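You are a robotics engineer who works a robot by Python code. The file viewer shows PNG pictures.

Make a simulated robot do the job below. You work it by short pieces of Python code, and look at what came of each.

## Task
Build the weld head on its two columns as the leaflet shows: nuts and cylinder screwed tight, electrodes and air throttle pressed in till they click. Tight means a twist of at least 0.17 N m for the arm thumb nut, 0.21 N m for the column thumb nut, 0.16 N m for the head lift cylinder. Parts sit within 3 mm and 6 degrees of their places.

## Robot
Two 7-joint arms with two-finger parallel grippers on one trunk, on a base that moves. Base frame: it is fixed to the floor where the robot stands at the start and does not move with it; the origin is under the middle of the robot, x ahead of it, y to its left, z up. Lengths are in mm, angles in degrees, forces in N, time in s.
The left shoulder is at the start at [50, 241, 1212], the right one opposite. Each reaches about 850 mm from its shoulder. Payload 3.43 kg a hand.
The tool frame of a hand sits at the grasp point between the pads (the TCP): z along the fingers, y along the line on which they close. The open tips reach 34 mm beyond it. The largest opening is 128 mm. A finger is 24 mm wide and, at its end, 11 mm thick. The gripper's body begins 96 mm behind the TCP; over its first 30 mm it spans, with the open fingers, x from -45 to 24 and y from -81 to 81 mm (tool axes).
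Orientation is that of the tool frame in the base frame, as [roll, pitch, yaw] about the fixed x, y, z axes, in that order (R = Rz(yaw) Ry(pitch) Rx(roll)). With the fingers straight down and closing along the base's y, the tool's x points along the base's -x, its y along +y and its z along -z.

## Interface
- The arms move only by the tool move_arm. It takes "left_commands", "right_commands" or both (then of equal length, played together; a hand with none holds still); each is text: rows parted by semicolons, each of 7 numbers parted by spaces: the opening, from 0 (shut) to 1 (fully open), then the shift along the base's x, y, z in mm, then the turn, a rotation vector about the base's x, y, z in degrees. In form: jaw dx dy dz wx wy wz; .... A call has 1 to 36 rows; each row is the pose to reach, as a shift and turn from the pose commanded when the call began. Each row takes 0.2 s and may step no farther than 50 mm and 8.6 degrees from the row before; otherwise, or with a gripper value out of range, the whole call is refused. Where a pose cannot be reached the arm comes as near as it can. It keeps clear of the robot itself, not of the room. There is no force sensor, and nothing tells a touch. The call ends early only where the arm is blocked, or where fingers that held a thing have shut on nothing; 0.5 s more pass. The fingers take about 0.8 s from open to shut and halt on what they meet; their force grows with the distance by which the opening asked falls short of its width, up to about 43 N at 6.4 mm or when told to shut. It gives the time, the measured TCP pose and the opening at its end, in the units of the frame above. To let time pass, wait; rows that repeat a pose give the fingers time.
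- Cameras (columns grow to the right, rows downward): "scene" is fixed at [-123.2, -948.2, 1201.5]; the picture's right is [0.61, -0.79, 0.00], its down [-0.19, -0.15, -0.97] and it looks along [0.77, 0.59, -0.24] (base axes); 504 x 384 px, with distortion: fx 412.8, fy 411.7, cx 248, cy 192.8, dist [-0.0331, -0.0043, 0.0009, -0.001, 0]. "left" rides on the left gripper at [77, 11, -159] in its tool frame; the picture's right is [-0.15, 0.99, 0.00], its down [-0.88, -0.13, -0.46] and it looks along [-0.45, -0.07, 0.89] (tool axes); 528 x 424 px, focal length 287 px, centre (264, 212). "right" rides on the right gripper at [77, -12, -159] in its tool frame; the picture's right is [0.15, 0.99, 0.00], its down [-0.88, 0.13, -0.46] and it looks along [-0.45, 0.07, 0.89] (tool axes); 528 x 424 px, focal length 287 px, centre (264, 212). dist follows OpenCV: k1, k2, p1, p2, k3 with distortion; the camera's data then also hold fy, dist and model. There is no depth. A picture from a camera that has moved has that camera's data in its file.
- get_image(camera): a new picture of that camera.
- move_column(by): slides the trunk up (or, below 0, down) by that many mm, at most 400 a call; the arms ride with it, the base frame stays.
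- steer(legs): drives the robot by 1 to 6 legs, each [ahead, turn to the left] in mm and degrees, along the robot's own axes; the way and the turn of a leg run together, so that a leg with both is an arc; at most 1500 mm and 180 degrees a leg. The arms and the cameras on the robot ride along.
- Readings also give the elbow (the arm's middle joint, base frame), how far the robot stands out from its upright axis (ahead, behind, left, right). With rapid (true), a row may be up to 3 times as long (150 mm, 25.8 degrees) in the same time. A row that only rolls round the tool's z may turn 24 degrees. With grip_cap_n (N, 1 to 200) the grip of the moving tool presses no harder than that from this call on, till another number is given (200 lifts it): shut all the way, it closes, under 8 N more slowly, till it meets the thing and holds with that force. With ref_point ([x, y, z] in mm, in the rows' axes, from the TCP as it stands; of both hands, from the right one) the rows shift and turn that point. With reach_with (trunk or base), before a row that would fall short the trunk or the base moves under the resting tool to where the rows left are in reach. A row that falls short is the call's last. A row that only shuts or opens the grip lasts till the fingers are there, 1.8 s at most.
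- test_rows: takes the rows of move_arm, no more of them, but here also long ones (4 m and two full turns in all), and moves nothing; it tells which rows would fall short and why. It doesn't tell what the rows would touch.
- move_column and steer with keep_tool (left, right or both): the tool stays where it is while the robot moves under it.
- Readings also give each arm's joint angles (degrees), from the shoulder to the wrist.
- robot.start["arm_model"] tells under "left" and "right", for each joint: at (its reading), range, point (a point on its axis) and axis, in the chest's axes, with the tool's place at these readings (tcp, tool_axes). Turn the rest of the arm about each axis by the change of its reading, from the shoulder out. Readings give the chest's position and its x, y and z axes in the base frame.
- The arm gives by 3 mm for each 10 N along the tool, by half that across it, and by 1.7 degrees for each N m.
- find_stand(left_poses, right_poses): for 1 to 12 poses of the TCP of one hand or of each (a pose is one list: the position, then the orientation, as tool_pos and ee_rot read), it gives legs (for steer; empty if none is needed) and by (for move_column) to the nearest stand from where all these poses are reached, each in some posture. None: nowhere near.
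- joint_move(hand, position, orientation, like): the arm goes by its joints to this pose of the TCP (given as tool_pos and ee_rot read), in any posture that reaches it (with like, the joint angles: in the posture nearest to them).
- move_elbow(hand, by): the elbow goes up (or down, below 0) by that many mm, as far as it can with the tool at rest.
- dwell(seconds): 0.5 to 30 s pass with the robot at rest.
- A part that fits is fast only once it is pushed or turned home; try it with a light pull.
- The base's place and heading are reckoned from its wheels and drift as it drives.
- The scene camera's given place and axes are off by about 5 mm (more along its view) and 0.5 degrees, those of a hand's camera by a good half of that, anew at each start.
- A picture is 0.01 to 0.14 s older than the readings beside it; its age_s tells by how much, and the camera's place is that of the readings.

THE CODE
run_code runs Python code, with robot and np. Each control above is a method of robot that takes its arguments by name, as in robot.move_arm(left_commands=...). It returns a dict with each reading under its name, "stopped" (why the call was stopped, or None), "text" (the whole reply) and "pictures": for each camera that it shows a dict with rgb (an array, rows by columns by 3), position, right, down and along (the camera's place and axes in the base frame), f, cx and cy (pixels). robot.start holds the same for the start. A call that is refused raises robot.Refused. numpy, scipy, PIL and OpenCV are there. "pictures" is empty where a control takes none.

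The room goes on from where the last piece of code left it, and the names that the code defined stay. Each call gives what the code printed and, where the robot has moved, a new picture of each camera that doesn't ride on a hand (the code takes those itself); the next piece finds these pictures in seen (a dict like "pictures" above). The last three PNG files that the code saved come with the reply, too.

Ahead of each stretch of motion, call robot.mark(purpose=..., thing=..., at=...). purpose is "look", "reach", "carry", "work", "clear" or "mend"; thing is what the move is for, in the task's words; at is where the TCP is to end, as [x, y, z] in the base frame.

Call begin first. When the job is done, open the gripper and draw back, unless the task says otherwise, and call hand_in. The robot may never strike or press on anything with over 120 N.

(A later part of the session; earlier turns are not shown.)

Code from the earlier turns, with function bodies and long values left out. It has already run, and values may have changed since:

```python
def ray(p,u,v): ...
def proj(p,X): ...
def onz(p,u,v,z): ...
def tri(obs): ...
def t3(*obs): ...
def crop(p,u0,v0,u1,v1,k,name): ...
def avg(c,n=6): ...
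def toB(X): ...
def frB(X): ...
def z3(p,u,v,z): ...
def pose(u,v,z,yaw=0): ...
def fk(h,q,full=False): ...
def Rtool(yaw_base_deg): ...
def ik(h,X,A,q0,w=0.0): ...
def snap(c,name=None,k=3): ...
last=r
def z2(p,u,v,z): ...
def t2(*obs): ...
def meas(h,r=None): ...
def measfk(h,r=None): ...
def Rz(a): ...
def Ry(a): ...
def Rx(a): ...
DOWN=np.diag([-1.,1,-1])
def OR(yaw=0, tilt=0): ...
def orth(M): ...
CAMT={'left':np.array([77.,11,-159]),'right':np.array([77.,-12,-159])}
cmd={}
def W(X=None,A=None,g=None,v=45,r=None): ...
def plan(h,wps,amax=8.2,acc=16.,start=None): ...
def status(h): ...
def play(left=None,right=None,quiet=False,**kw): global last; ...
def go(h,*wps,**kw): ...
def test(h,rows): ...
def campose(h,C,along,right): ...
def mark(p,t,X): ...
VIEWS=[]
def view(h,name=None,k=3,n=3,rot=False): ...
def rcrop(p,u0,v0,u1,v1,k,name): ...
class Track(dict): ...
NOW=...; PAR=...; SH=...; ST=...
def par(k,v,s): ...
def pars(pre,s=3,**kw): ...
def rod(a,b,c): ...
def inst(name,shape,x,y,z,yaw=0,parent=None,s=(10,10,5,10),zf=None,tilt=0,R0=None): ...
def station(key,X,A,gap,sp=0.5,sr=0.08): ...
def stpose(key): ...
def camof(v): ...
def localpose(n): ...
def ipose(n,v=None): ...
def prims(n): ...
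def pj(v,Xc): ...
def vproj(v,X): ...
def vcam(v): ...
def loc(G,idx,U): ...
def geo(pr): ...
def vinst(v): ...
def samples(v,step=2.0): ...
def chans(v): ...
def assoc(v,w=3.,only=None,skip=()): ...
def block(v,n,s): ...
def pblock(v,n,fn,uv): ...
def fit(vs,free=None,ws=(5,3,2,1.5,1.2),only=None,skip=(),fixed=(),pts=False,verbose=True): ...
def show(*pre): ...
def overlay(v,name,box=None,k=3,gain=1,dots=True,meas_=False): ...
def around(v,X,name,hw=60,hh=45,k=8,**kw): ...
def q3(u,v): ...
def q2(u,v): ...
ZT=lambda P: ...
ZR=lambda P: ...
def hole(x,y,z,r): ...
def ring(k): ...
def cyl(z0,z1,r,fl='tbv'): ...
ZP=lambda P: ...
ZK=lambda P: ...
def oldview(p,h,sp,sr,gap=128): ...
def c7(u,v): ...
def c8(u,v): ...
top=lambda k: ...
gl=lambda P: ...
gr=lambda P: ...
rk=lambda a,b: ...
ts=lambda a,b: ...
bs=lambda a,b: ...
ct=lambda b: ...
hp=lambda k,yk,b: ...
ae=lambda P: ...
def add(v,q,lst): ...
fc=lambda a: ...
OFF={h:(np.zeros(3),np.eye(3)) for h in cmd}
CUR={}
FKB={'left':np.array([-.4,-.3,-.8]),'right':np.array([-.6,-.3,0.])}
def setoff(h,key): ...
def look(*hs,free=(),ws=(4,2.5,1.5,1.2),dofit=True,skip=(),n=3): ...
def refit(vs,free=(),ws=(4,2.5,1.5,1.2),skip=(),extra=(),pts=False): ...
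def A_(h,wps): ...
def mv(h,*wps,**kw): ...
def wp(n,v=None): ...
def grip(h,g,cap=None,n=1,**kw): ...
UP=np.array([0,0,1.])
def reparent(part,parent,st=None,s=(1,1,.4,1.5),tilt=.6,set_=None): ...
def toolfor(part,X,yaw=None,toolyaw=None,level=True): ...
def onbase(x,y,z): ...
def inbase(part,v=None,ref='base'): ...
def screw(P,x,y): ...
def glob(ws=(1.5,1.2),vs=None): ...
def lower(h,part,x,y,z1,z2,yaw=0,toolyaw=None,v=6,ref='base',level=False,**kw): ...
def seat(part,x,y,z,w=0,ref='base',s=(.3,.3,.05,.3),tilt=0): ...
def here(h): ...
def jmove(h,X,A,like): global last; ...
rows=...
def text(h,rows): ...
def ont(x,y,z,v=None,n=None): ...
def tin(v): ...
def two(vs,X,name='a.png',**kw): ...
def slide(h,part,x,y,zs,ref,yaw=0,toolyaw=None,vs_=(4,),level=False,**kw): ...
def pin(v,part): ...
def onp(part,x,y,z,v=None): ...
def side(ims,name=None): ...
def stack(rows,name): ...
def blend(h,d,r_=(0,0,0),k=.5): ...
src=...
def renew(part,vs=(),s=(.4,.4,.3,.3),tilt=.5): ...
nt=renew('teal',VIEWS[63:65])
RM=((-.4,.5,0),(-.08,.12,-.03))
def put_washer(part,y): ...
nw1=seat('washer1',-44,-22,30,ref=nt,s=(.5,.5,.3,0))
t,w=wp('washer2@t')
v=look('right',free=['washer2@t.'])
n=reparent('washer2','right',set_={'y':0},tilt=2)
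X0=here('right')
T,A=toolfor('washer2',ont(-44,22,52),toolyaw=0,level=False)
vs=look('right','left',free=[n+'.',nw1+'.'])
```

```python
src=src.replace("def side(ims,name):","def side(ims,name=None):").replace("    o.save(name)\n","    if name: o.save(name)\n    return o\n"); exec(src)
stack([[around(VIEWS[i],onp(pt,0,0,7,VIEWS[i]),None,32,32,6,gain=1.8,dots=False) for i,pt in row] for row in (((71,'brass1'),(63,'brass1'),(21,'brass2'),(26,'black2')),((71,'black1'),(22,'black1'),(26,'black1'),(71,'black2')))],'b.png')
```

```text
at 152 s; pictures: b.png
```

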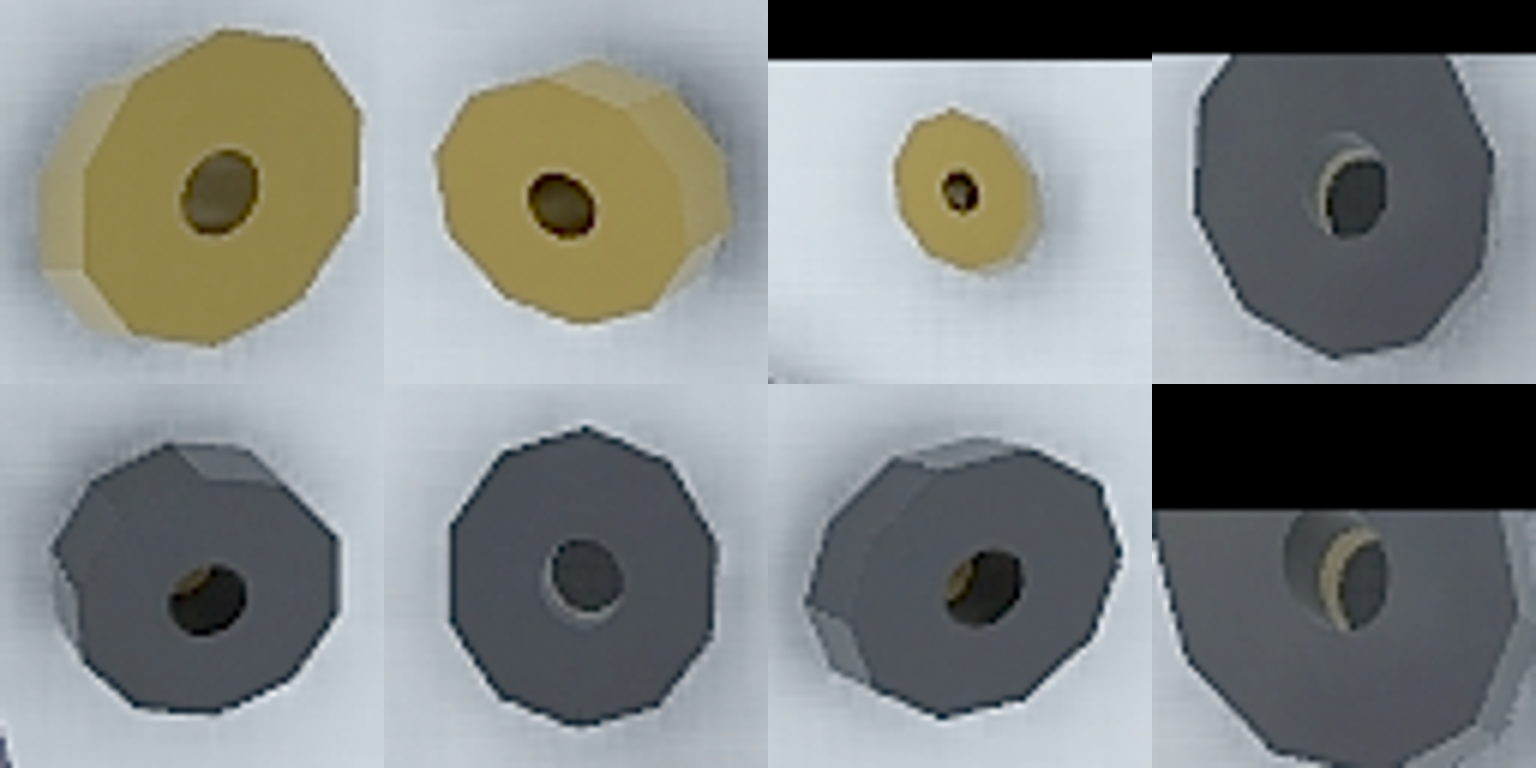

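```python
src=src.replace("            elif k=='c':\n","""            elif k=='p':
                an=np.arange(11)*np.pi/5; V=np.c_[np.cos(an),np.sin(an)]; fr=[np.array([np.cos(a+np.pi/10),np.sin(a+np.pi/10)])@(c[:2]-[cx,cy])>hx*.951 for a in an[:10]]
                for j in range(10):
                    if c[2]>z1 or fr[j]: line((*V[j],1),(*V[j+1],1))
                    if fr[j]: line((*V[j],0),(*V[j+1],0))
                    if fr[j]!=fr[j-1]: line((*V[j],0),(*V[j],1))
            elif k=='c':
"""); exec(src)
def phase(n,vs):
    acc=0
    for v in vs:
        if n not in v['inst'] or v['h']=='scene': continue
        s=assoc(v,2,only=[n]); m=(s['idx']==0)&((s['U'][:,2]==0)|(s['U'][:,2]==1))
        if m.sum()<12: continue
        R_,t=ipose(n,v); G=geo(prims(n)); c=vcam(v)
        Q=np.array([onz(c,*q,t[2]+G[0,2]+u[2]*(G[0,3]-G[0,2])) for q,u in zip(s['m'][m],s['U'][m])])-t
        r=np.hypot(Q[:,0],Q[:,1]); acc=acc+((r-r.mean())*np.exp(10j*np.arctan2(Q[:,1],Q[:,0]))).sum()
    return np.degrees(np.angle(acc))/10,abs(acc)
for k in ('brass1@t','brass2@t','black1@t','black2@t'):
    a=phase(k,VIEWS[2:]); print(k,a); par(k+'.w',a[0],8)
def nut(k): return lambda P:[('p',0,0,0,P[k+'.t'],P[k+'.R'],P[k+'.R'],'tbv'),hole(0,0,P[k+'.t'],P[k+'.r'])]
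SH['brass']=nut('N'); SH['black']=nut('K'); par('N.R',12.5,.3); par('K.R',15,.3)
glob(); show('N.','K.','peg','brass1@t.','brass2@t.','black1@t.','black2@t.')
stack([[around(VIEWS[i],onp(pt,0,0,5,VIEWS[i]),None,hw,hw,k,gain=1.8,dots=d) for i,pt,hw,k,d in ((71,'brass1',32,6,True),(22,'black1',32,6,True),(4,'brass2',12,16,False),(4,'black2',12,16,False))]],'b.png')
```

```text
brass1@t (np.float64(4.045660151409781), np.float64(73.242345000648))
brass2@t (np.float64(7.576200990445581), np.float64(71.44855725507158))
black1@t (np.float64(5.534896429466351), np.float64(208.03603871828895))
black2@t (np.float64(0.2855888426187717), np.float64(94.56470444176401))
fit 2:1374/0.19 3:1009/0.15 4:786/0.16 5:574/0.20 6:381/0.23 7:1322/0.18 8:542/0.21 9:1358/0.18 10:608/0.20 11:1481/0.18 12:1021/0.18 13:866/0.16 14:996/0.15 15:904/0.15 16:815/0.19 17:887/0.14 18:1122/0.16 19:1005/0.17 20:750/0.20 21:1533/0.18 22:1008/0.22 23:1783/0.17 24:1694/0.17 25:1248/0.18 26:981/0.23 27:1730/0.18 28:1632/0.17 29:1294/0.24 30:868/0.20 31:675/0.18 32:1627/0.19 33:771/0.15 34:766/0.18 35:1579/0.18 36:956/0.21 37:1572/0.18 38:767/0.23 39:1685/0.18 40:760/0.15 41:1514/0.18 42:1655/0.18 43:1501/0.18 44:1621/0.18 45:1182/0.16 46:1578/0.18 47:436/0.17 48:1714/0.17 49:1126/0.18 50:1702/0.17 51:1098/0.17 52:1694/0.17 53:1023/0.17 54:1692/0.18 55:313/0.22 56:1743/0.16 57:1247/0.18 58:1617/0.17 59:1195/0.16 60:1575/0.17 61:1170/0.16 62:1531/0.17 63:676/0.21 64:1354/0.16 65:1201/0.19 66:1288/0.17 67:1253/0.19 68:1280/0.17 69:1226/0.19 70:1266/0.17 71:772/0.21 72:1217/0.21 73:1188/0.18 74:1270/0.20 75:1176/0.19 76:1218/0.19 77:1144/0.19
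18 s
heleft. x=2.28(0.07) y=-2.35(0.05) z=-0.52(0.16) rx=-0.21(0.01) ry=-0.15(0.01) rz=-0.37(0.01)
heright. x=-2.06(0.07) y=-0.77(0.04) z=5.44(0.16) rx=0.11(0.01) ry=-0.08(0.01) rz=-0.13(0.01)
f left=0.34(0.40) right=0.52(0.37) scene=0.09(0.96) ing.dy=0.27(0.01) ing.hx=11.64(0.02) ing.t=9.00(1.00) ing.z=32.56(0.15)
zt =825.27(0.15)
base. x=721.97(0.07) y=-144.87(0.06) z=839.75(0.15) w=0.07(0.01)
left actual [ 714.64  105.95 1060.14] off [-0.26  0.16  1.06] [-0.04 -0.11  0.11] vs prior [-0.13 -0.05  0.15] [-0.02 -0.04 -0.  ]
right actual [ 733.25 -123.5   953.96] off [-0.1  -0.6   0.34] [ 0.23  0.03 -0.23] vs prior [0.17 0.04 0.13] [-0.   -0.04 -0.  ]
N. R=12.53(0.01) t=11.20(0.06) r=3.18(0.02)
K. R=14.99(0.01) t=11.15(0.04) r=4.18(0.02)
peg =5.05(0.04)
brass1@t. x=666.87(0.10) y=-445.24(0.08) w=3.48(0.35)
brass2@t. x=657.35(0.11) y=-516.41(0.09) w=6.46(0.47)
black1@t. x=743.82(0.09) y=-406.76(0.07) w=5.33(0.20)
black2@t. x=706.92(0.12) y=-558.84(0.09) w=-0.18(0.24)
at 152 s; pictures: b.png
```

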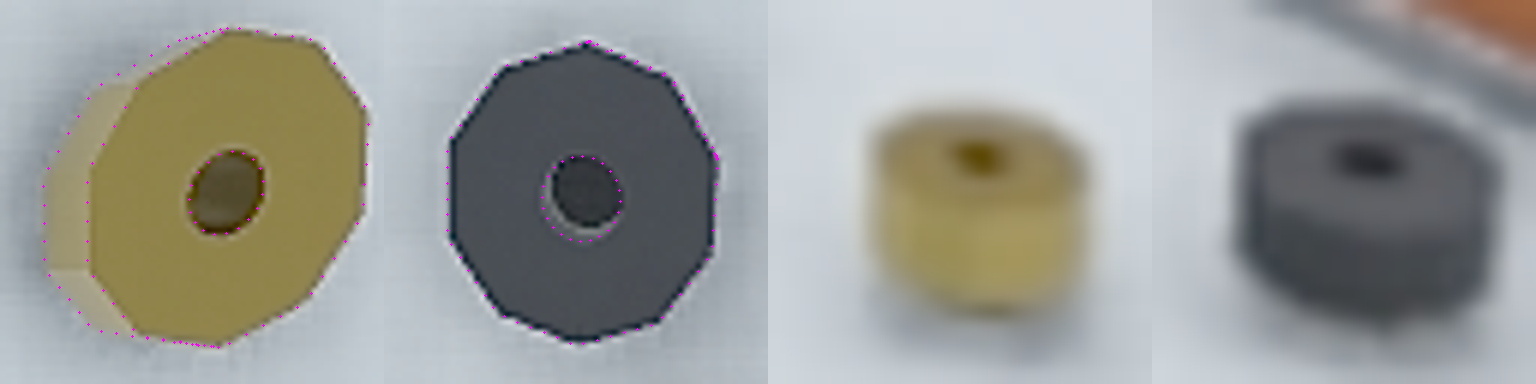

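```python
mark('clear','white washer',here('right')+UP*45)
grip('right',32); nw2=seat('washer2',-44,21.7,30,ref=nt,s=(.5,.5,.3,0))
t,w=wp('brass1@t'); T=t+UP*34; yw=w+108
OFF['right']=(np.array([-.3,0,0]),rod(0,0,0))
mark('reach','arm thumb nut',T)
mv('right',W(here('right')+[-3,0,45],v=25,r=20),W([695,-290,985],OR(55),r=50),W(T+UP*50,OR(yw),g=35,r=22),W(T,v=12))
vs=look('right','left',free=['brass1@t.',nw2+'.']); overlay(vs[0],'b.png',k=1); print(T)
assert np.linalg.norm(here('right')-T)<2
grip('right',0,cap=25)
n=reparent('brass1','right',set_={'y':0},tilt=2); par(n+'.w',0,1); X0=here('right')
def axpose(part,ref,x,y,z,yaw):
    Rb,tb=ipose(ref); tl=localpose(NOW[part])[1]; Rt=Rb@Rz(yaw)
    return tb+Rb@[x,y,z]-Rt@tl,Rt@DOWN
T,A=axpose('brass1',nt,-44,-22,57,235)
mark('carry','arm thumb nut',T-UP*8)
OFF['right']=(np.array([-.3,.2,-.2]),rod(0,0,0))
rows=plan('right',A_('right',[W(X0+[0,0,45],v=30,r=20),W([700,-300,T[2]+15],OR(175),r=50),W(T+UP*20,A,r=10),W(T,v=12)])); test('right',rows)
```

```text
right cmd [ 733.35 -122.9   953.62] err [-0.17 -0.74  0.58] fk [ 0.98 -0.34  0.87] rot [ 0.24  0.07 -0.22] gap 31.7 q [  99.   12. -105.   92.   98.  -76.   79.] chest [ 300.62 -125.81 1217.9 ]
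right cmd [ 667.17 -445.24  864.32] err [ 1.21  0.31 -1.22] fk [ 0.99  1.12 -1.26] rot [0.08 0.35 0.12] gap 34.6 q [  92.   69. -116.  118.   79.  -68.  -60.] chest [ 300.13 -125.22 1216.4 ]
view 78 right
view 79 left
fit 78:495/0.22 79:1403/0.19
right actual [ 668.69 -445.25  863.11] off [ 1.51 -0.01 -1.21] [ 0.16  0.21 -0.01] vs prior [ 0.94 -0.69 -0.1 ] [ 0.04 -0.03 -0.02]
left actual [ 714.63  106.03 1060.18] off [-0.28  0.24  1.1 ] [-0.05 -0.11  0.12] vs prior [-0.09 -0.43  0.34] [-0.01 -0.02 -0.02]
brass1@t. x=666.84(0.05) y=-445.25(0.05) w=3.74(0.82)
washer2@39. x=-44.05(0.19) y=21.49(0.24) z=30.05(0.27)
[ 666.87 -445.24  864.32]
Traceback (most recent call last):
  File "code56", line 9, in <module>
    assert np.linalg.norm(here('right')-T)<2
           ^^^^^^^^^^^^^^^^^^^^^^^^^^^^^^^^^
AssertionError
at 158 s; pictures: scene, b.png
```

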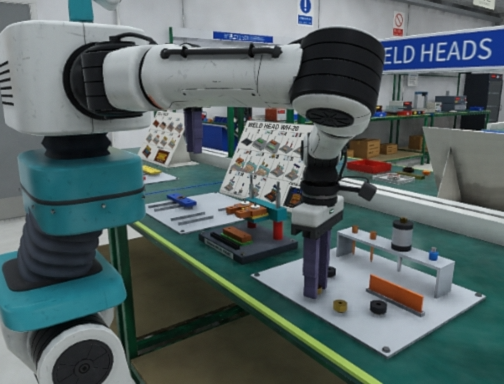

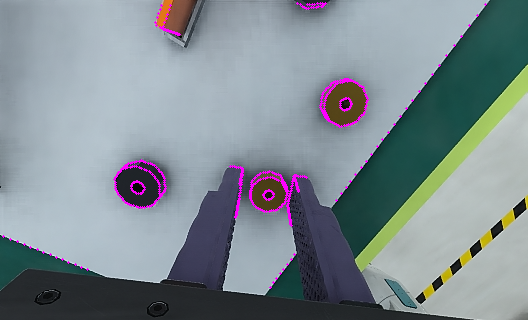

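```python
src=src.replace("t+R@[0,sg*(ST[key]['gap']/2+PAR['fing.dy']),0]","t+R@[PAR['fing.x'],sg*(ST[key]['gap']/2+PAR['fing.dy']),0]"); par('fing.x',0,1); exec(src)
grip('right',0,cap=25)
n=reparent('brass1','right',set_={'y':0},tilt=2); par(n+'.w',0,1); X0=here('right')
def axpose(part,ref,x,y,z,yaw):
    Rb,tb=ipose(ref); tl=localpose(NOW[part])[1]; Rt=Rb@Rz(yaw)
    return tb+Rb@[x,y,z]-Rt@tl,Rt@DOWN
T,A=axpose('brass1',nt,-44,-22,57,235)
mark('carry','arm thumb nut',T-UP*8)
OFF['right']=(np.array([.6,.5,-.2]),rod(0,0,0))
rows=plan('right',A_('right',[W(X0+[0,0,45],v=30,r=20),W([700,-300,T[2]+15],OR(175),r=50),W(T+UP*20,A,r=10),W(T,v=12)]))
r=robot.test_rows(right_commands=text('right',rows)); print(r['text']); assert 'every row' in r['text']
play(right=rows)
vs=look('right','left','scene',free=[n+'.']); glob(); show(n+'.'); inbase('brass1',ref=nt)
side([around(vs[0],ont(-44,-22,50),None,70,60,5),around(vs[1],ont(-44,-12,50),None,30,37,8),around(vs[2],ont(-44,-22,50),None,15,18,16,gain=1.5,dots=False)],'a.png')
```

```text
right cmd [ 667.17 -445.24  864.32] err [ 0.99  0.35 -0.02] fk [ 0.92  1.17 -0.39] rot [-0.09 -0.04 -0.08] gap 22.4 q [  93.   70. -116.  119.   79.  -69.  -60.] chest [ 300.03 -125.25 1216.4 ]
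brass1@40 [  0.55   1.64 -32.8 ] -107.73
every row is in reach
STOPPED time: 160.4
left_tool_pos: [715.4, -106.7, 1061.0]
left_ee_rot: [-179.9, 0.0, 162.9]
left_finger_gap: 30.4
left_joint angles: [110.2, 52.4, -100.2, 112.1, 103.4, -90.9, 58.1]
left_elbow: [619.7, 180.2, 1288.6]
right_tool_pos: [554.1, -540.7, 962.5]
right_ee_rot: [179.9, -0.2, -46.0]
right_finger_gap: 17.2
right_joint angles: [102.3, 55.7, -108.7, 120.6, 91.4, -79.4, -87.0]
right_elbow: [338.1, -742.3, 1253.3]
right joints allow a turn about the tool's z of: [260.0, -80.0]
trunk travel left (down, up): [-390.0, 11.0]
robot x, y, heading: [249.8, -206.6, -16.5]
stands out: [482.0, 280.0, 540.0, 552.0]
chest position: [249.5, -207.8, 1219.4]
chest axes: [[0.9584, -0.2854, 0.0], [0.2854, 0.9584, -0.0004], [0.0002, 0.0004, 1.0]]
stopped in row 8 (right hand): the held thing left the tool; the commanded pose is now the measured one
right cmd [ 731.11 -166.75  978.75] err [ -43.13 -188.32  -16.25] fk [ -43.06 -188.72  -16.58] rot [  0.83   0.72 -84.09] gap 17.2 q [ 102.   56. -109.  121.   91.  -79.  -87.] chest [ 299.35 -125.77 1219.4 ]
Traceback (most recent call last):
  File "code57", line 13, in <module>
    play(right=rows)
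    ~~~~^^^^^^^^^^^^
  File "code11", line 64, in play
    raise RuntimeError('stopped')
RuntimeError: stopped
at 161 s; pictures: scene
```

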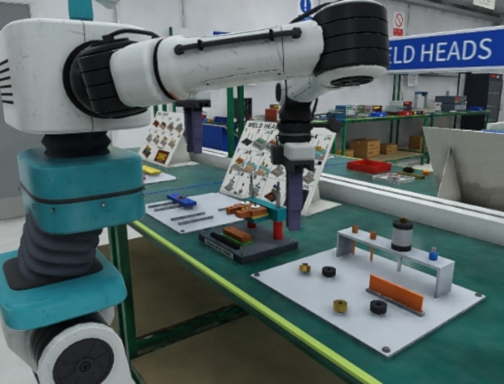

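```python
def resync(h,g=None):
    X,A=meas(h); Xf,Af=measfk(h); cmd[h]=dict(X=(X+2*(Xf+FKB[h]))/3,A=orth(A+Af),g=last[h+'_finger_gap'] if g is None else g); OFF[h]=(np.zeros(3),np.eye(3))
resync('right'); resync('left',30)
held=NOW.pop('brass1')
vs=look('right','left','scene')
overlay(vs[0],'a.png',k=3); overlay(vs[2],'b.png',(250,230,400,330),9,dots=False)
overlay(VIEWS[78],'c.png',(205,145,335,245),9,gain=1.4,dots=False)
```

```text
view 80 right
view 81 left
fit 80:1083/0.18 81:1411/0.18 82:720/0.15
right actual [ 689.24 -355.23  961.47] off [ 1.62  0.31 -0.82] [0.11 0.04 0.12] vs prior [ 1.82  0.41 -0.56] [0.07 0.02 0.09]
left actual [ 714.56  106.06 1060.07] off [ 0.45 -0.11  0.13] [-0.01 -0.02  0.01] vs prior [ 0.39 -0.08  0.48] [-0.03 -0.01  0.03]
at 161 s; pictures: a.png, b.png, c.png
```

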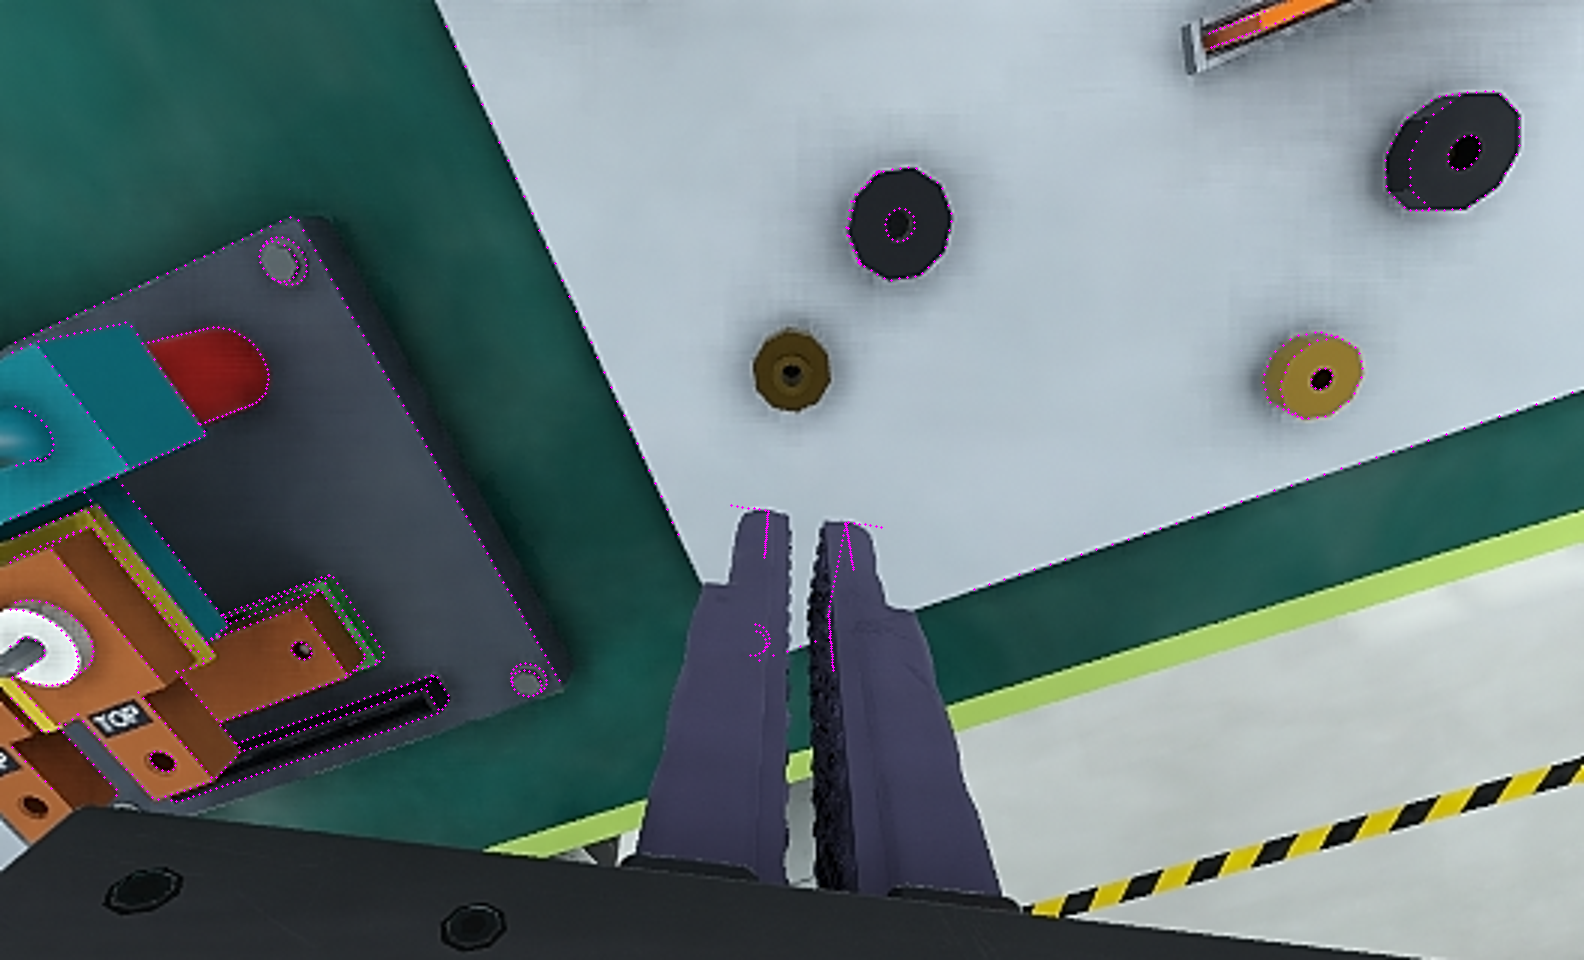

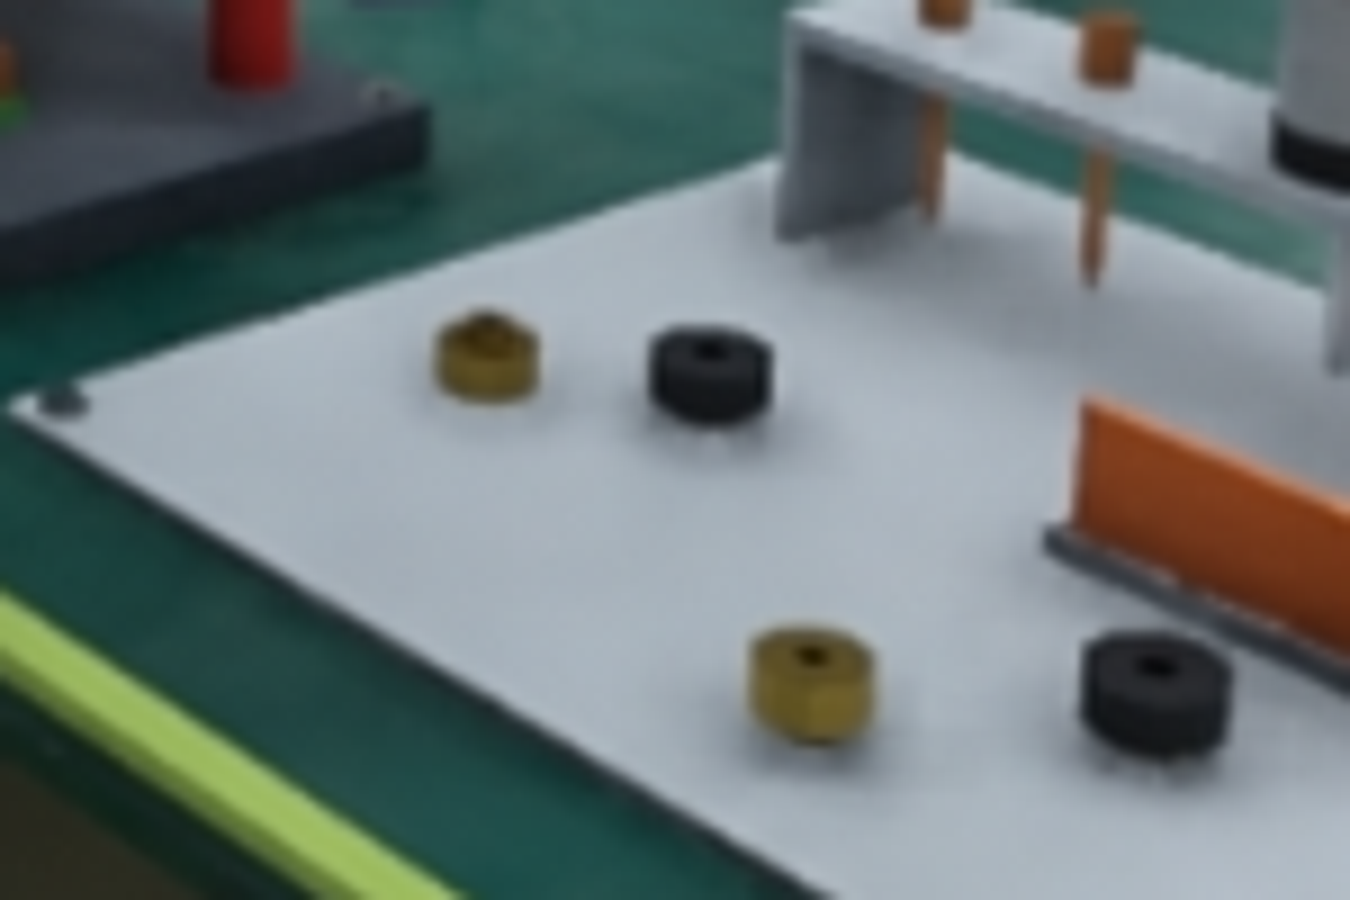

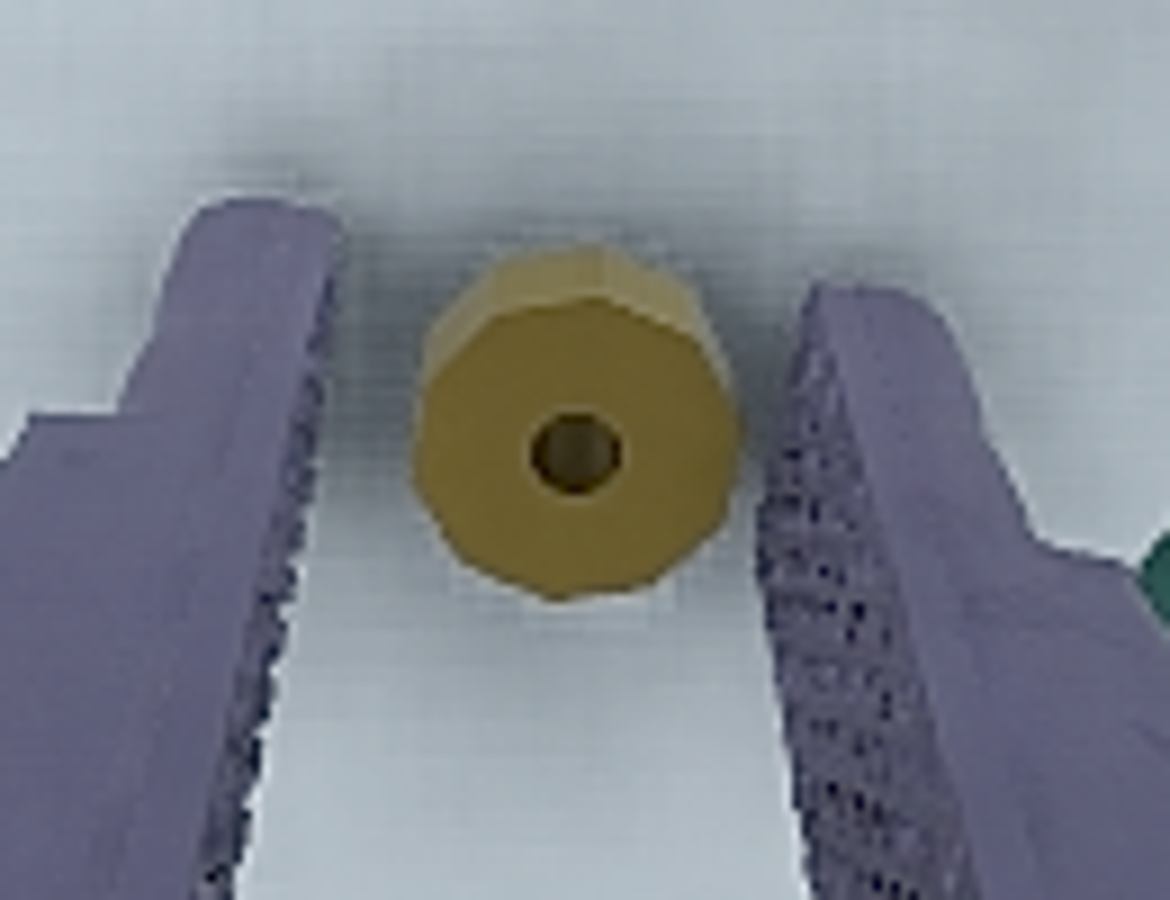

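```python
vs[0]['skip']=['fing']; ST[CUR['right']]['gap']=6
par('N.c',6.2,.7)
SH['brassinv']=lambda P:[('p',0,0,0,P['N.t'],P['N.R'],P['N.R'],'tbv'),cyl(P['N.t'],16,P['N.c'],'tv'),hole(0,0,16,P['N.r'])]
X=onz(vcam(vs[0]),*q3(791,372),PAR['zt']+14); inst('brass1@f','brassinv',X[0],X[1],0,0,s=(3,3,0,20),zf=ZT)
for v in vs: v['inst'].append('brass1@f')
best=[]
for w0 in (0,9,18,27):
    par('brass1@f.w',w0,20); fit(vs,free=['brass1@f.'],only=['brass1'],ws=(2,1.5,1.2)); show('brass1@f.')
glob(); show('brass1@f.','N.')
for v in VIEWS[13:]:
    if v['h']!='scene' and v['id'] in (14,20,22,27,30,31,47,55,63,65,71,78,80): k=v['st'][v['h']]; print(v['id'],v['h'],[round(PAR[k+'.'+a],2) for a in 'xyz'])
around(vs[0],wp('brass1@f')[0],'a.png',25,25,10,gain=1.8)
q=np.array(last['right_joint angles']); C0=toB(last['chest position'])
tN=wp('brass1@f')[0]
for yw in (20,35,50):
    qq=q.copy()
    for s in np.linspace(0,1,6)[1:]:
        A=OR(150+(yw-150)*s,60*s); qq,e=ik('right',tN+UP*(15+80*(1-s))-A[:,2]*30-C0,A,qq,.01)
    print(yw,qq.round(),round(e,1),fk('right',qq,True)[2][[3,5]]+C0)
```

```text
fit 80:64/0.27 82:11/0.07
brass1@f. x=715.33(0.08) y=-363.01(0.07) w=-11.79(1.57)
fit 80:61/0.37 82:13/0.09
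brass1@f. x=715.29(0.09) y=-363.02(0.08) w=20.56(1.68)
fit 80:59/0.31 82:10/0.08
brass1@f. x=715.33(0.08) y=-363.03(0.08) w=22.85(1.81)
fit 80:59/0.32 82:10/0.08
brass1@f. x=715.33(0.08) y=-363.03(0.08) w=22.97(1.81)
fit 2:1373/0.19 3:1008/0.15 4:790/0.16 5:574/0.20 6:382/0.22 7:1324/0.18 8:544/0.22 9:1357/0.18 10:606/0.20 11:1482/0.18 12:1018/0.18 13:867/0.16 14:993/0.15 15:902/0.15 16:819/0.19 17:887/0.15 18:1120/0.15 19:1005/0.17 20:750/0.20 21:1535/0.19 22:1007/0.22 23:1783/0.18 24:1692/0.17 25:1246/0.19 26:979/0.23 27:1729/0.18 28:1628/0.18 29:1310/0.24 30:869/0.20 31:676/0.19 32:1630/0.18 33:771/0.14 34:763/0.18 35:1580/0.18 36:947/0.21 37:1573/0.18 38:769/0.23 39:1686/0.18 40:762/0.15 41:1513/0.19 42:1667/0.18 43:1501/0.18 44:1622/0.18 45:1182/0.16 46:1578/0.18 47:437/0.17 48:1714/0.17 49:1127/0.18 50:1704/0.17 51:1094/0.16 52:1695/0.17 53:1033/0.17 54:1692/0.18 55:312/0.21 56:1752/0.16 57:1229/0.18 58:1618/0.17 59:1188/0.16 60:1574/0.17 61:1158/0.16 62:1537/0.17 63:673/0.20 64:1354/0.16 65:1198/0.19 66:1287/0.17 67:1251/0.19 68:1278/0.17 69:1229/0.19 70:1265/0.17 71:771/0.20 72:1236/0.21 73:1187/0.18 74:1276/0.20 75:1176/0.19 76:1214/0.20 77:1142/0.18 78:491/0.21 79:1394/0.18 80:1059/0.15 81:1402/0.18 82:737/0.14
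20 s
heleft. x=2.78(0.11) y=-2.32(0.05) z=-0.59(0.16) rx=-0.22(0.01) ry=-0.16(0.01) rz=-0.36(0.01)
heright. x=-1.56(0.10) y=-0.73(0.04) z=5.41(0.16) rx=0.10(0.01) ry=-0.09(0.01) rz=-0.12(0.01)
f left=0.53(0.38) right=0.50(0.34) scene=0.07(0.89) ing.dy=0.25(0.01) ing.hx=11.61(0.02) ing.t=9.00(1.00) ing.z=32.37(0.15) ing.x=-0.57(0.09)
zt =825.27(0.15)
base. x=721.55(0.09) y=-144.88(0.06) z=839.77(0.15) w=0.06(0.01)
left actual [ 714.62  106.07 1060.07] off [ 0.51 -0.1   0.13] [-0.01 -0.02  0.01] vs prior [ 0.45 -0.07  0.48] [-0.03 -0.01  0.02]
right actual [ 688.34 -355.    961.45] off [ 0.72  0.54 -0.83] [0.1  0.05 0.12] vs prior [ 0.93  0.64 -0.58] [0.06 0.03 0.09]
brass1@f. x=714.84(0.13) y=-363.03(0.11) w=22.98(1.81)
N. R=12.54(0.01) t=11.19(0.05) r=3.21(0.02) c=5.82(0.15)
14 left [np.float64(0.83), np.float64(-0.61), np.float64(0.31)]
20 left [np.float64(-0.09), np.float64(0.14), np.float64(0.22)]
22 right [np.float64(0.24), np.float64(0.29), np.float64(-0.41)]
27 right [np.float64(0.45), np.float64(-0.18), np.float64(0.08)]
30 left [np.float64(0.23), np.float64(-0.85), np.float64(-0.45)]
31 left [np.float64(-0.07), np.float64(-0.02), np.float64(-0.29)]
47 left [np.float64(0.23), np.float64(-0.55), np.float64(0.85)]
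55 left [np.float64(-0.31), np.float64(0.15), np.float64(0.08)]
63 right [np.float64(-0.65), np.float64(-0.17), np.float64(-0.83)]
65 right [np.float64(-0.42), np.float64(0.14), np.float64(-0.51)]
71 right [np.float64(-0.5), np.float64(-0.15), np.float64(-0.52)]
78 right [np.float64(0.27), np.float64(-0.24), np.float64(-0.11)]
80 right [np.float64(0.93), np.float64(0.64), np.float64(-0.58)]
20 [  62.   75. -124.  129.  135.   46.  -66.] 0.0 [[ 428.   -662.45 1164.96]
 [ 498.33 -441.8   973.21]]
35 [  62.   82. -118.  122.  114.   22.  -52.] 0.0 [[ 399.82 -671.1  1181.77]
 [ 526.09 -495.16  973.2 ]]
50 [  -4.   79.  -40.  113.  163.  -12. -112.] 0.0 [[ 360.22 -669.27 1149.04]
 [ 566.77 -539.48  973.28]]
at 161 s; pictures: a.png
```

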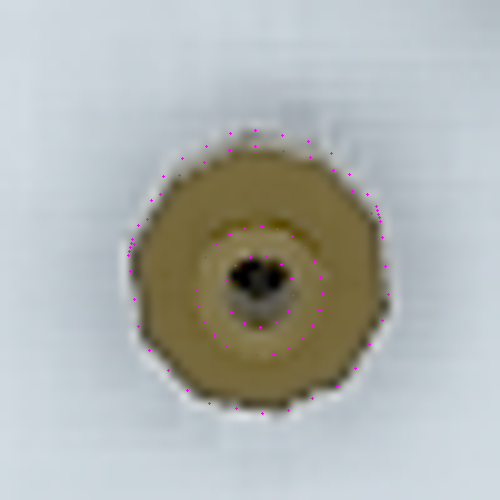

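```python
v=look('right',dofit=False); v['skip']=['fing']; ST[v['st']['right']]['gap']=6
for w_ in VIEWS[80:83]: w_['inst'].remove('brass1@f')
refit(v,['brass1@f.']); around(v,wp('brass1@f')[0],'a.png',25,25,10,gain=1.8)
tN,wN=wp('brass1@f'); az=wN-36; print(tN,az)
dirv=Rz(az)@[1.,0,0]
Ap=OR(az,65); Tp=tN+dirv*3.5+UP*.8-Ap@[12,0,33]
pre=Tp-dirv*12+UP*40
wps=[W([690,-360,960],OR(70,5),g=30,r=10),W([685,-355,940],OR(az+5,25),g=38,r=20),W(pre,Ap)]
rows=plan('right',A_('right',wps))
Aq=OR(az,68)@Rz(-179.9)
ext=[(Tp,Ap,38),(Tp+UP*60,Ap,38)]
for sg in (1,-1):
    e2=ext+[(Tp+UP*60,OR(az,65)@Rz(sg*a),38) for a in (60,120,179)]+[(Tp+[-20,-20,0],OR(az,68)@Rz(sg*179),38)]
    test('right',rows[1::2]+e2)
qq=np.array(last['right_joint angles'])
for X,A,g in rows[1::2]+ext[:1]:
    qq,e=ik('right',X-C0,A,qq,.01); print(qq.round(),round(e,1),(fk('right',qq,True)[2][[3,5]]+C0).round().ravel())
```

```text
view 83 right
fit 83:1059/0.15
right actual [ 688.34 -354.99  961.45] off [ 0.72  0.54 -0.83] [0.1  0.05 0.12] vs prior [ 0.93  0.64 -0.58] [0.06 0.03 0.09]
brass1@f. x=714.84(0.09) y=-363.03(0.08) w=23.00(1.82)
[ 714.84 -363.03  825.27] -12.998614918836388
right 20 right hand would fall short: row 12, 13, 19, 20 (row 12: joint 4 at its end (1 is at the shoulder); short by 13.0 mm and 13.0 degrees; another posture of the arm reaches the last pose; with reach_with the robot looks for a place from which the rows are in reach)
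right 20 right hand would fall short: row 12, 13 (row 12: joint 4 at its end (1 is at the shoulder); short by 13.0 mm and 13.0 degrees; another posture of the arm reaches the last pose; with reach_with the robot looks for a place from which the rows are in reach)
[ 102.   55. -109.  120.   92.  -79.  -82.] 0.0 [ 538. -611. 1254.  688. -356. 1198.]
[ 102.   56. -109.  120.   92.  -78.  -68.] 0.0 [ 535. -614. 1253.  689. -361. 1198.]
[ 102.   57. -109.  120.   93.  -78.  -53.] 0.0 [ 531. -617. 1252.  688. -367. 1197.]
[ 102.   58. -109.  120.   93.  -77.  -38.] 0.0 [ 526. -620. 1251.  687. -372. 1197.]
[ 102.   59. -109.  121.   92.  -76.  -22.] 0.0 [ 522. -624. 1250.  684. -376. 1196.]
[ 102.   61. -109.  122.   90.  -74.   -6.] 0.0 [ 515. -628. 1248.  677. -380. 1195.]
[ 101.   64. -109.  127.   83.  -71.   13.] 0.0 [ 502. -636. 1242.  655. -383. 1188.]
[  99.   65. -109.  132.   75.  -70.   33.] 0.0 [ 495. -641. 1237.  633. -379. 1181.]
[  97.   65. -109.  136.   66.  -71.   55.] 0.0 [ 496. -641. 1230.  612. -370. 1172.]
[  94.   63. -108.  139.   57.  -75.   77.] 0.0 [ 505. -636. 1223.  596. -355. 1162.]
[  88.   60. -109.  142.   45.  -81.   97.] 0.0 [ 519. -627. 1209.  572. -338. 1143.]
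[  96.   45. -136.  143.   17.  -87.  126.] 9.7 [ 578. -577. 1227.  528. -320. 1079.]
[  82.   37. -142.  140.   -4. -106.  136.] 0.0 [ 600. -544. 1170.  483. -312. 1018.]
[  78.   34. -144.  136.  -10. -112.  138.] 0.0 [ 604. -529. 1147.  473. -307.  991.]
[  74.   32. -144.  127.  -11. -107.  141.] 0.0 [ 603. -522. 1129.  486. -310.  951.]
at 161 s; pictures: scene, a.png
```

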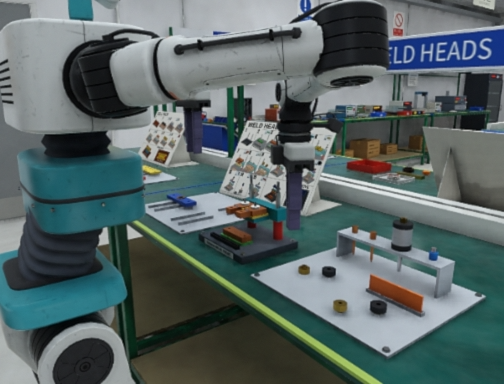

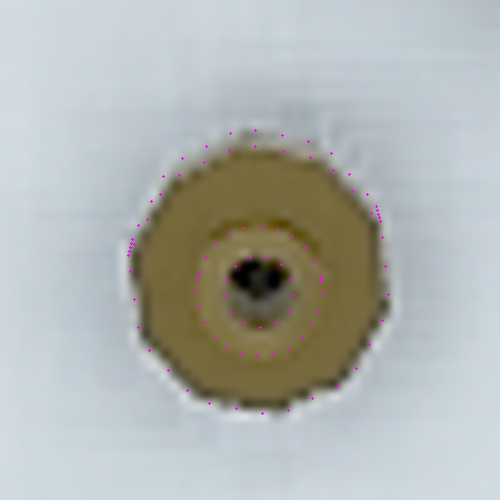

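```python
az=wN; dirv=Rz(az)@[1.,0,0]
Ap=OR(az,65); Tp=tN+dirv*3.5+UP*.8-Ap@[12,0,33]
pre=Tp-dirv*12+UP*35
wps=[W([705,-362,950],OR(80,5),g=25,r=10),W([705,-365,925],OR(az,25),g=36,r=20),W(pre,Ap)]
rows=plan('right',A_('right',wps))
ext=[(Tp,Ap,36),(Tp+UP*60,Ap,36)]
for sg in (1,-1):
    e2=ext+[(Tp+UP*60,OR(az,65)@Rz(sg*a),38) for a in (60,120,179)]+[(Tp+[-10,-20,0],OR(az,68)@Rz(sg*179),38)]
    test('right',rows[1::2]+e2)
qq=np.array(last['right_joint angles'])
for X,A,g in rows[1::2]+ext[:1]:
    qq,e=ik('right',X-C0,A,qq,.01); print(qq.round(),round(e,1),(fk('right',qq,True)[2][[3,5]]+C0).round().ravel())
print(Tp,Tp+Ap@CAMT['right'])
crop(VIEWS[82],255,85,360,240,6,'a.png')
```

```text
right 18 every row is in reach
right 18 every row is in reach
[ 102.   55. -109.  120.   92.  -79.  -82.] 0.0 [ 539. -611. 1253.  689. -357. 1197.]
[ 102.   56. -109.  119.   92.  -78.  -69.] 0.0 [ 536. -613. 1251.  694. -363. 1195.]
[ 101.   57. -109.  118.   93.  -77.  -54.] 0.0 [ 534. -615. 1250.  697. -370. 1192.]
[ 101.   57. -109.  117.   93.  -75.  -39.] 0.0 [ 530. -618. 1248.  699. -376. 1189.]
[ 100.   58. -109.  117.   92.  -74.  -24.] 0.0 [ 527. -621. 1245.  699. -381. 1185.]
[  99.   63. -109.  121.   87.  -69.   -9.] 0.0 [ 507. -634. 1238.  681. -396. 1177.]
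[  97.   67. -109.  126.   80.  -63.    9.] 0.0 [ 487. -645. 1230.  657. -405. 1166.]
[  94.   70. -109.  130.   69.  -60.   29.] 0.0 [ 471. -653. 1221.  632. -408. 1152.]
[  89.   74. -110.  135.   53.  -56.   50.] 0.0 [ 453. -660. 1210.  600. -409. 1132.]
[  76.   83. -114.  139.   15.  -41.   67.] 0.0 [ 404. -672. 1198.  543. -435. 1076.]
[  62.   84. -117.  135.  -38.  -37.  105.] 0.0 [ 390. -673. 1187.  499. -454. 1013.]
[  58.   82. -119.  132.  -56.  -41.  118.] 0.0 [ 395. -672. 1179.  486. -460.  986.]
[  55.   75. -119.  124.  -58.  -44.  122.] 0.0 [ 423. -662. 1156.  498. -455.  951.]
[ 695.2  -371.37  850.9 ] [ 537.28 -451.44  848.31]
at 161 s; pictures: scene, a.png
```

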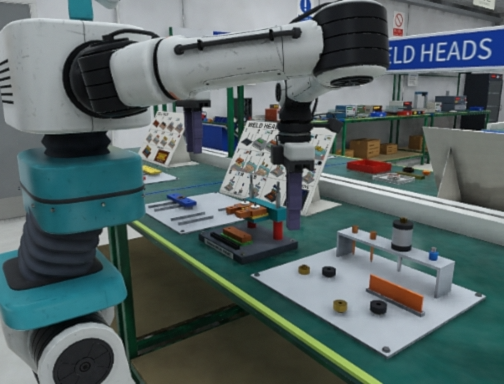

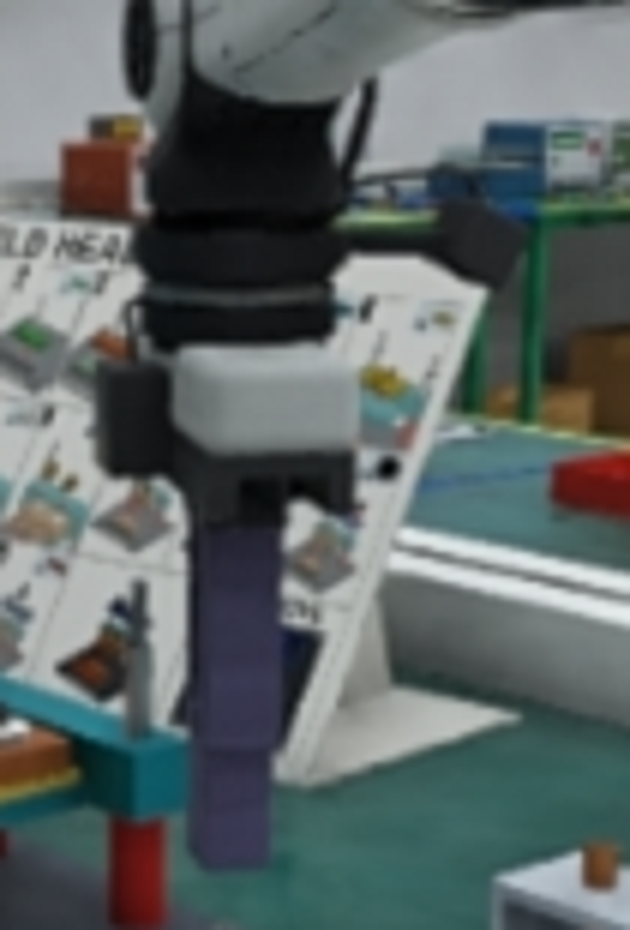

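```python
mark('mend','arm thumb nut',Tp)
cmd['right']['g']=14
play(right=plan('right',A_('right',wps)))
vs=look('right','scene',free=['brass1@f.']); overlay(vs[0],'a.png',k=2,gain=1.3); print(pre)
```

```text
right cmd [ 683.43 -376.6   886.73] err [-0.08  1.08 -1.23] fk [ 0.88  0.89 -1.61] rot [-0.02  0.22 -0.07] gap 36.6 q [  55.   83. -116.  132.  -55.  -42.  117.] chest [ 300.57 -125.3  1218.1 ]
view 84 right
fit 84:1364/0.29 85:626/0.17
right actual [ 683.91 -376.18  884.9 ] off [ 0.48  0.42 -1.83] [-0.06  0.29 -0.14] vs prior [ 0.29 -0.25 -0.31] [-0.02  0.06  0.  ]
brass1@f. x=715.61(0.15) y=-362.72(0.10) w=21.59(1.21)
[ 684.15 -376.06  885.9 ]
at 166 s; pictures: scene, a.png
```

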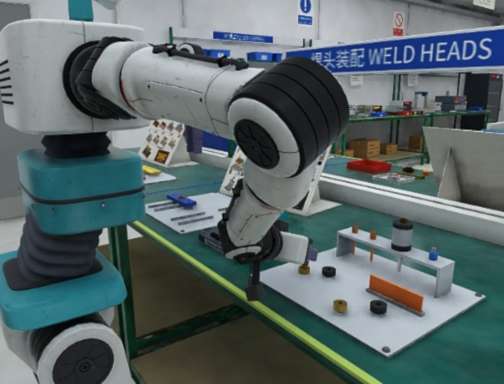

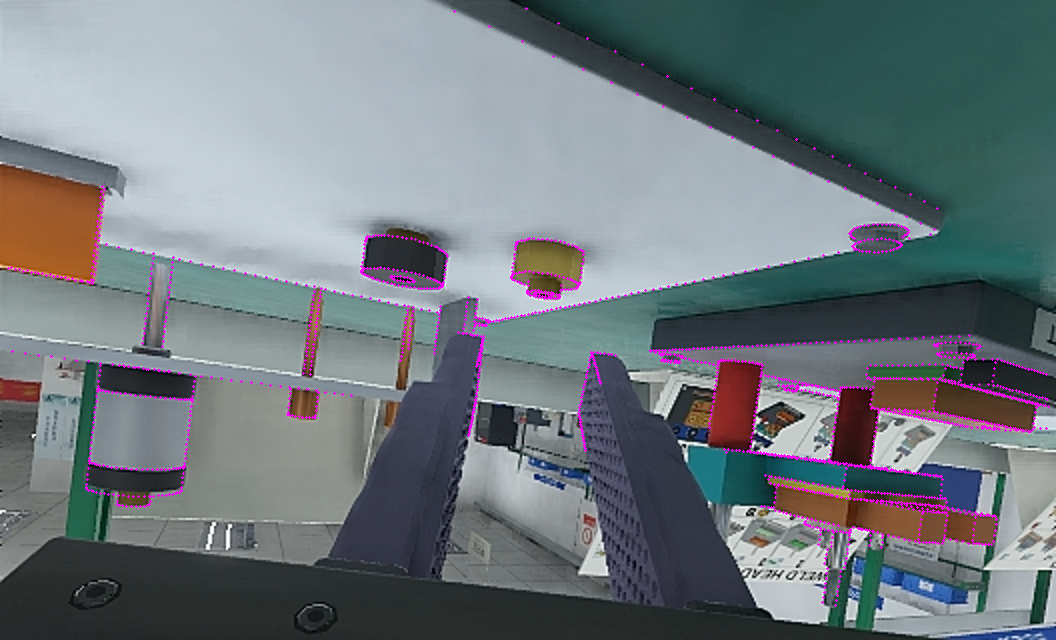

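```python
vside=vs[0]
tN,wN=wp('brass1@f'); Tp=tN+dirv*3.5+UP*.8-Ap@[12,0,33]
mv('right',W(Tp+UP*12,Ap,v=12,r=5),W(Tp,v=5))
v=look('right',free=['brass1@f.']); print(Tp); i1=around(v,tN+UP*8,None,50,35,7,gain=1.3,dots=False).rotate(180)
assert np.linalg.norm(here('right')-Tp)<2
grip('right',0,cap=15)
v=look('right',dofit=False); i2=around(v,tN+UP*8,None,50,35,7,gain=1.3,dots=False).rotate(180); side([i1,i2],'a.png')
overlay(vside,None,(30,120,230,265),7,gain=1.3).rotate(180).save('b.png')
```

```text
right cmd [ 695.49 -371.48  852.73] err [0.74 0.01 0.37] fk [ 1.3   1.03 -0.46] rot [0.17 0.06 0.23] gap 36.6 q [  52.   76. -115.  125.  -59.  -43.  123.] chest [ 300.66 -125.27 1218.1 ]
view 86 right
fit 86:1093/0.34
right actual [ 696.14 -371.27  852.17] off [ 0.65  0.21 -0.56] [0.19 0.1  0.19] vs prior [ 0.15 -0.48 -0.13] [-0.04  0.06  0.01]
brass1@f. x=716.80(0.37) y=-362.25(0.21) w=22.25(1.36)
[ 695.97 -371.06  850.9 ]
right cmd [ 695.49 -371.48  852.73] err [ 0.68 -0.12  0.37] fk [ 1.43  0.72 -0.26] rot [0.17 0.06 0.23] gap 24.4 q [  52.   76. -115.  125.  -59.  -43.  122.] chest [ 300.57 -125.3  1218.1 ]
view 87 right
at 169 s; pictures: scene, a.png, b.png
```

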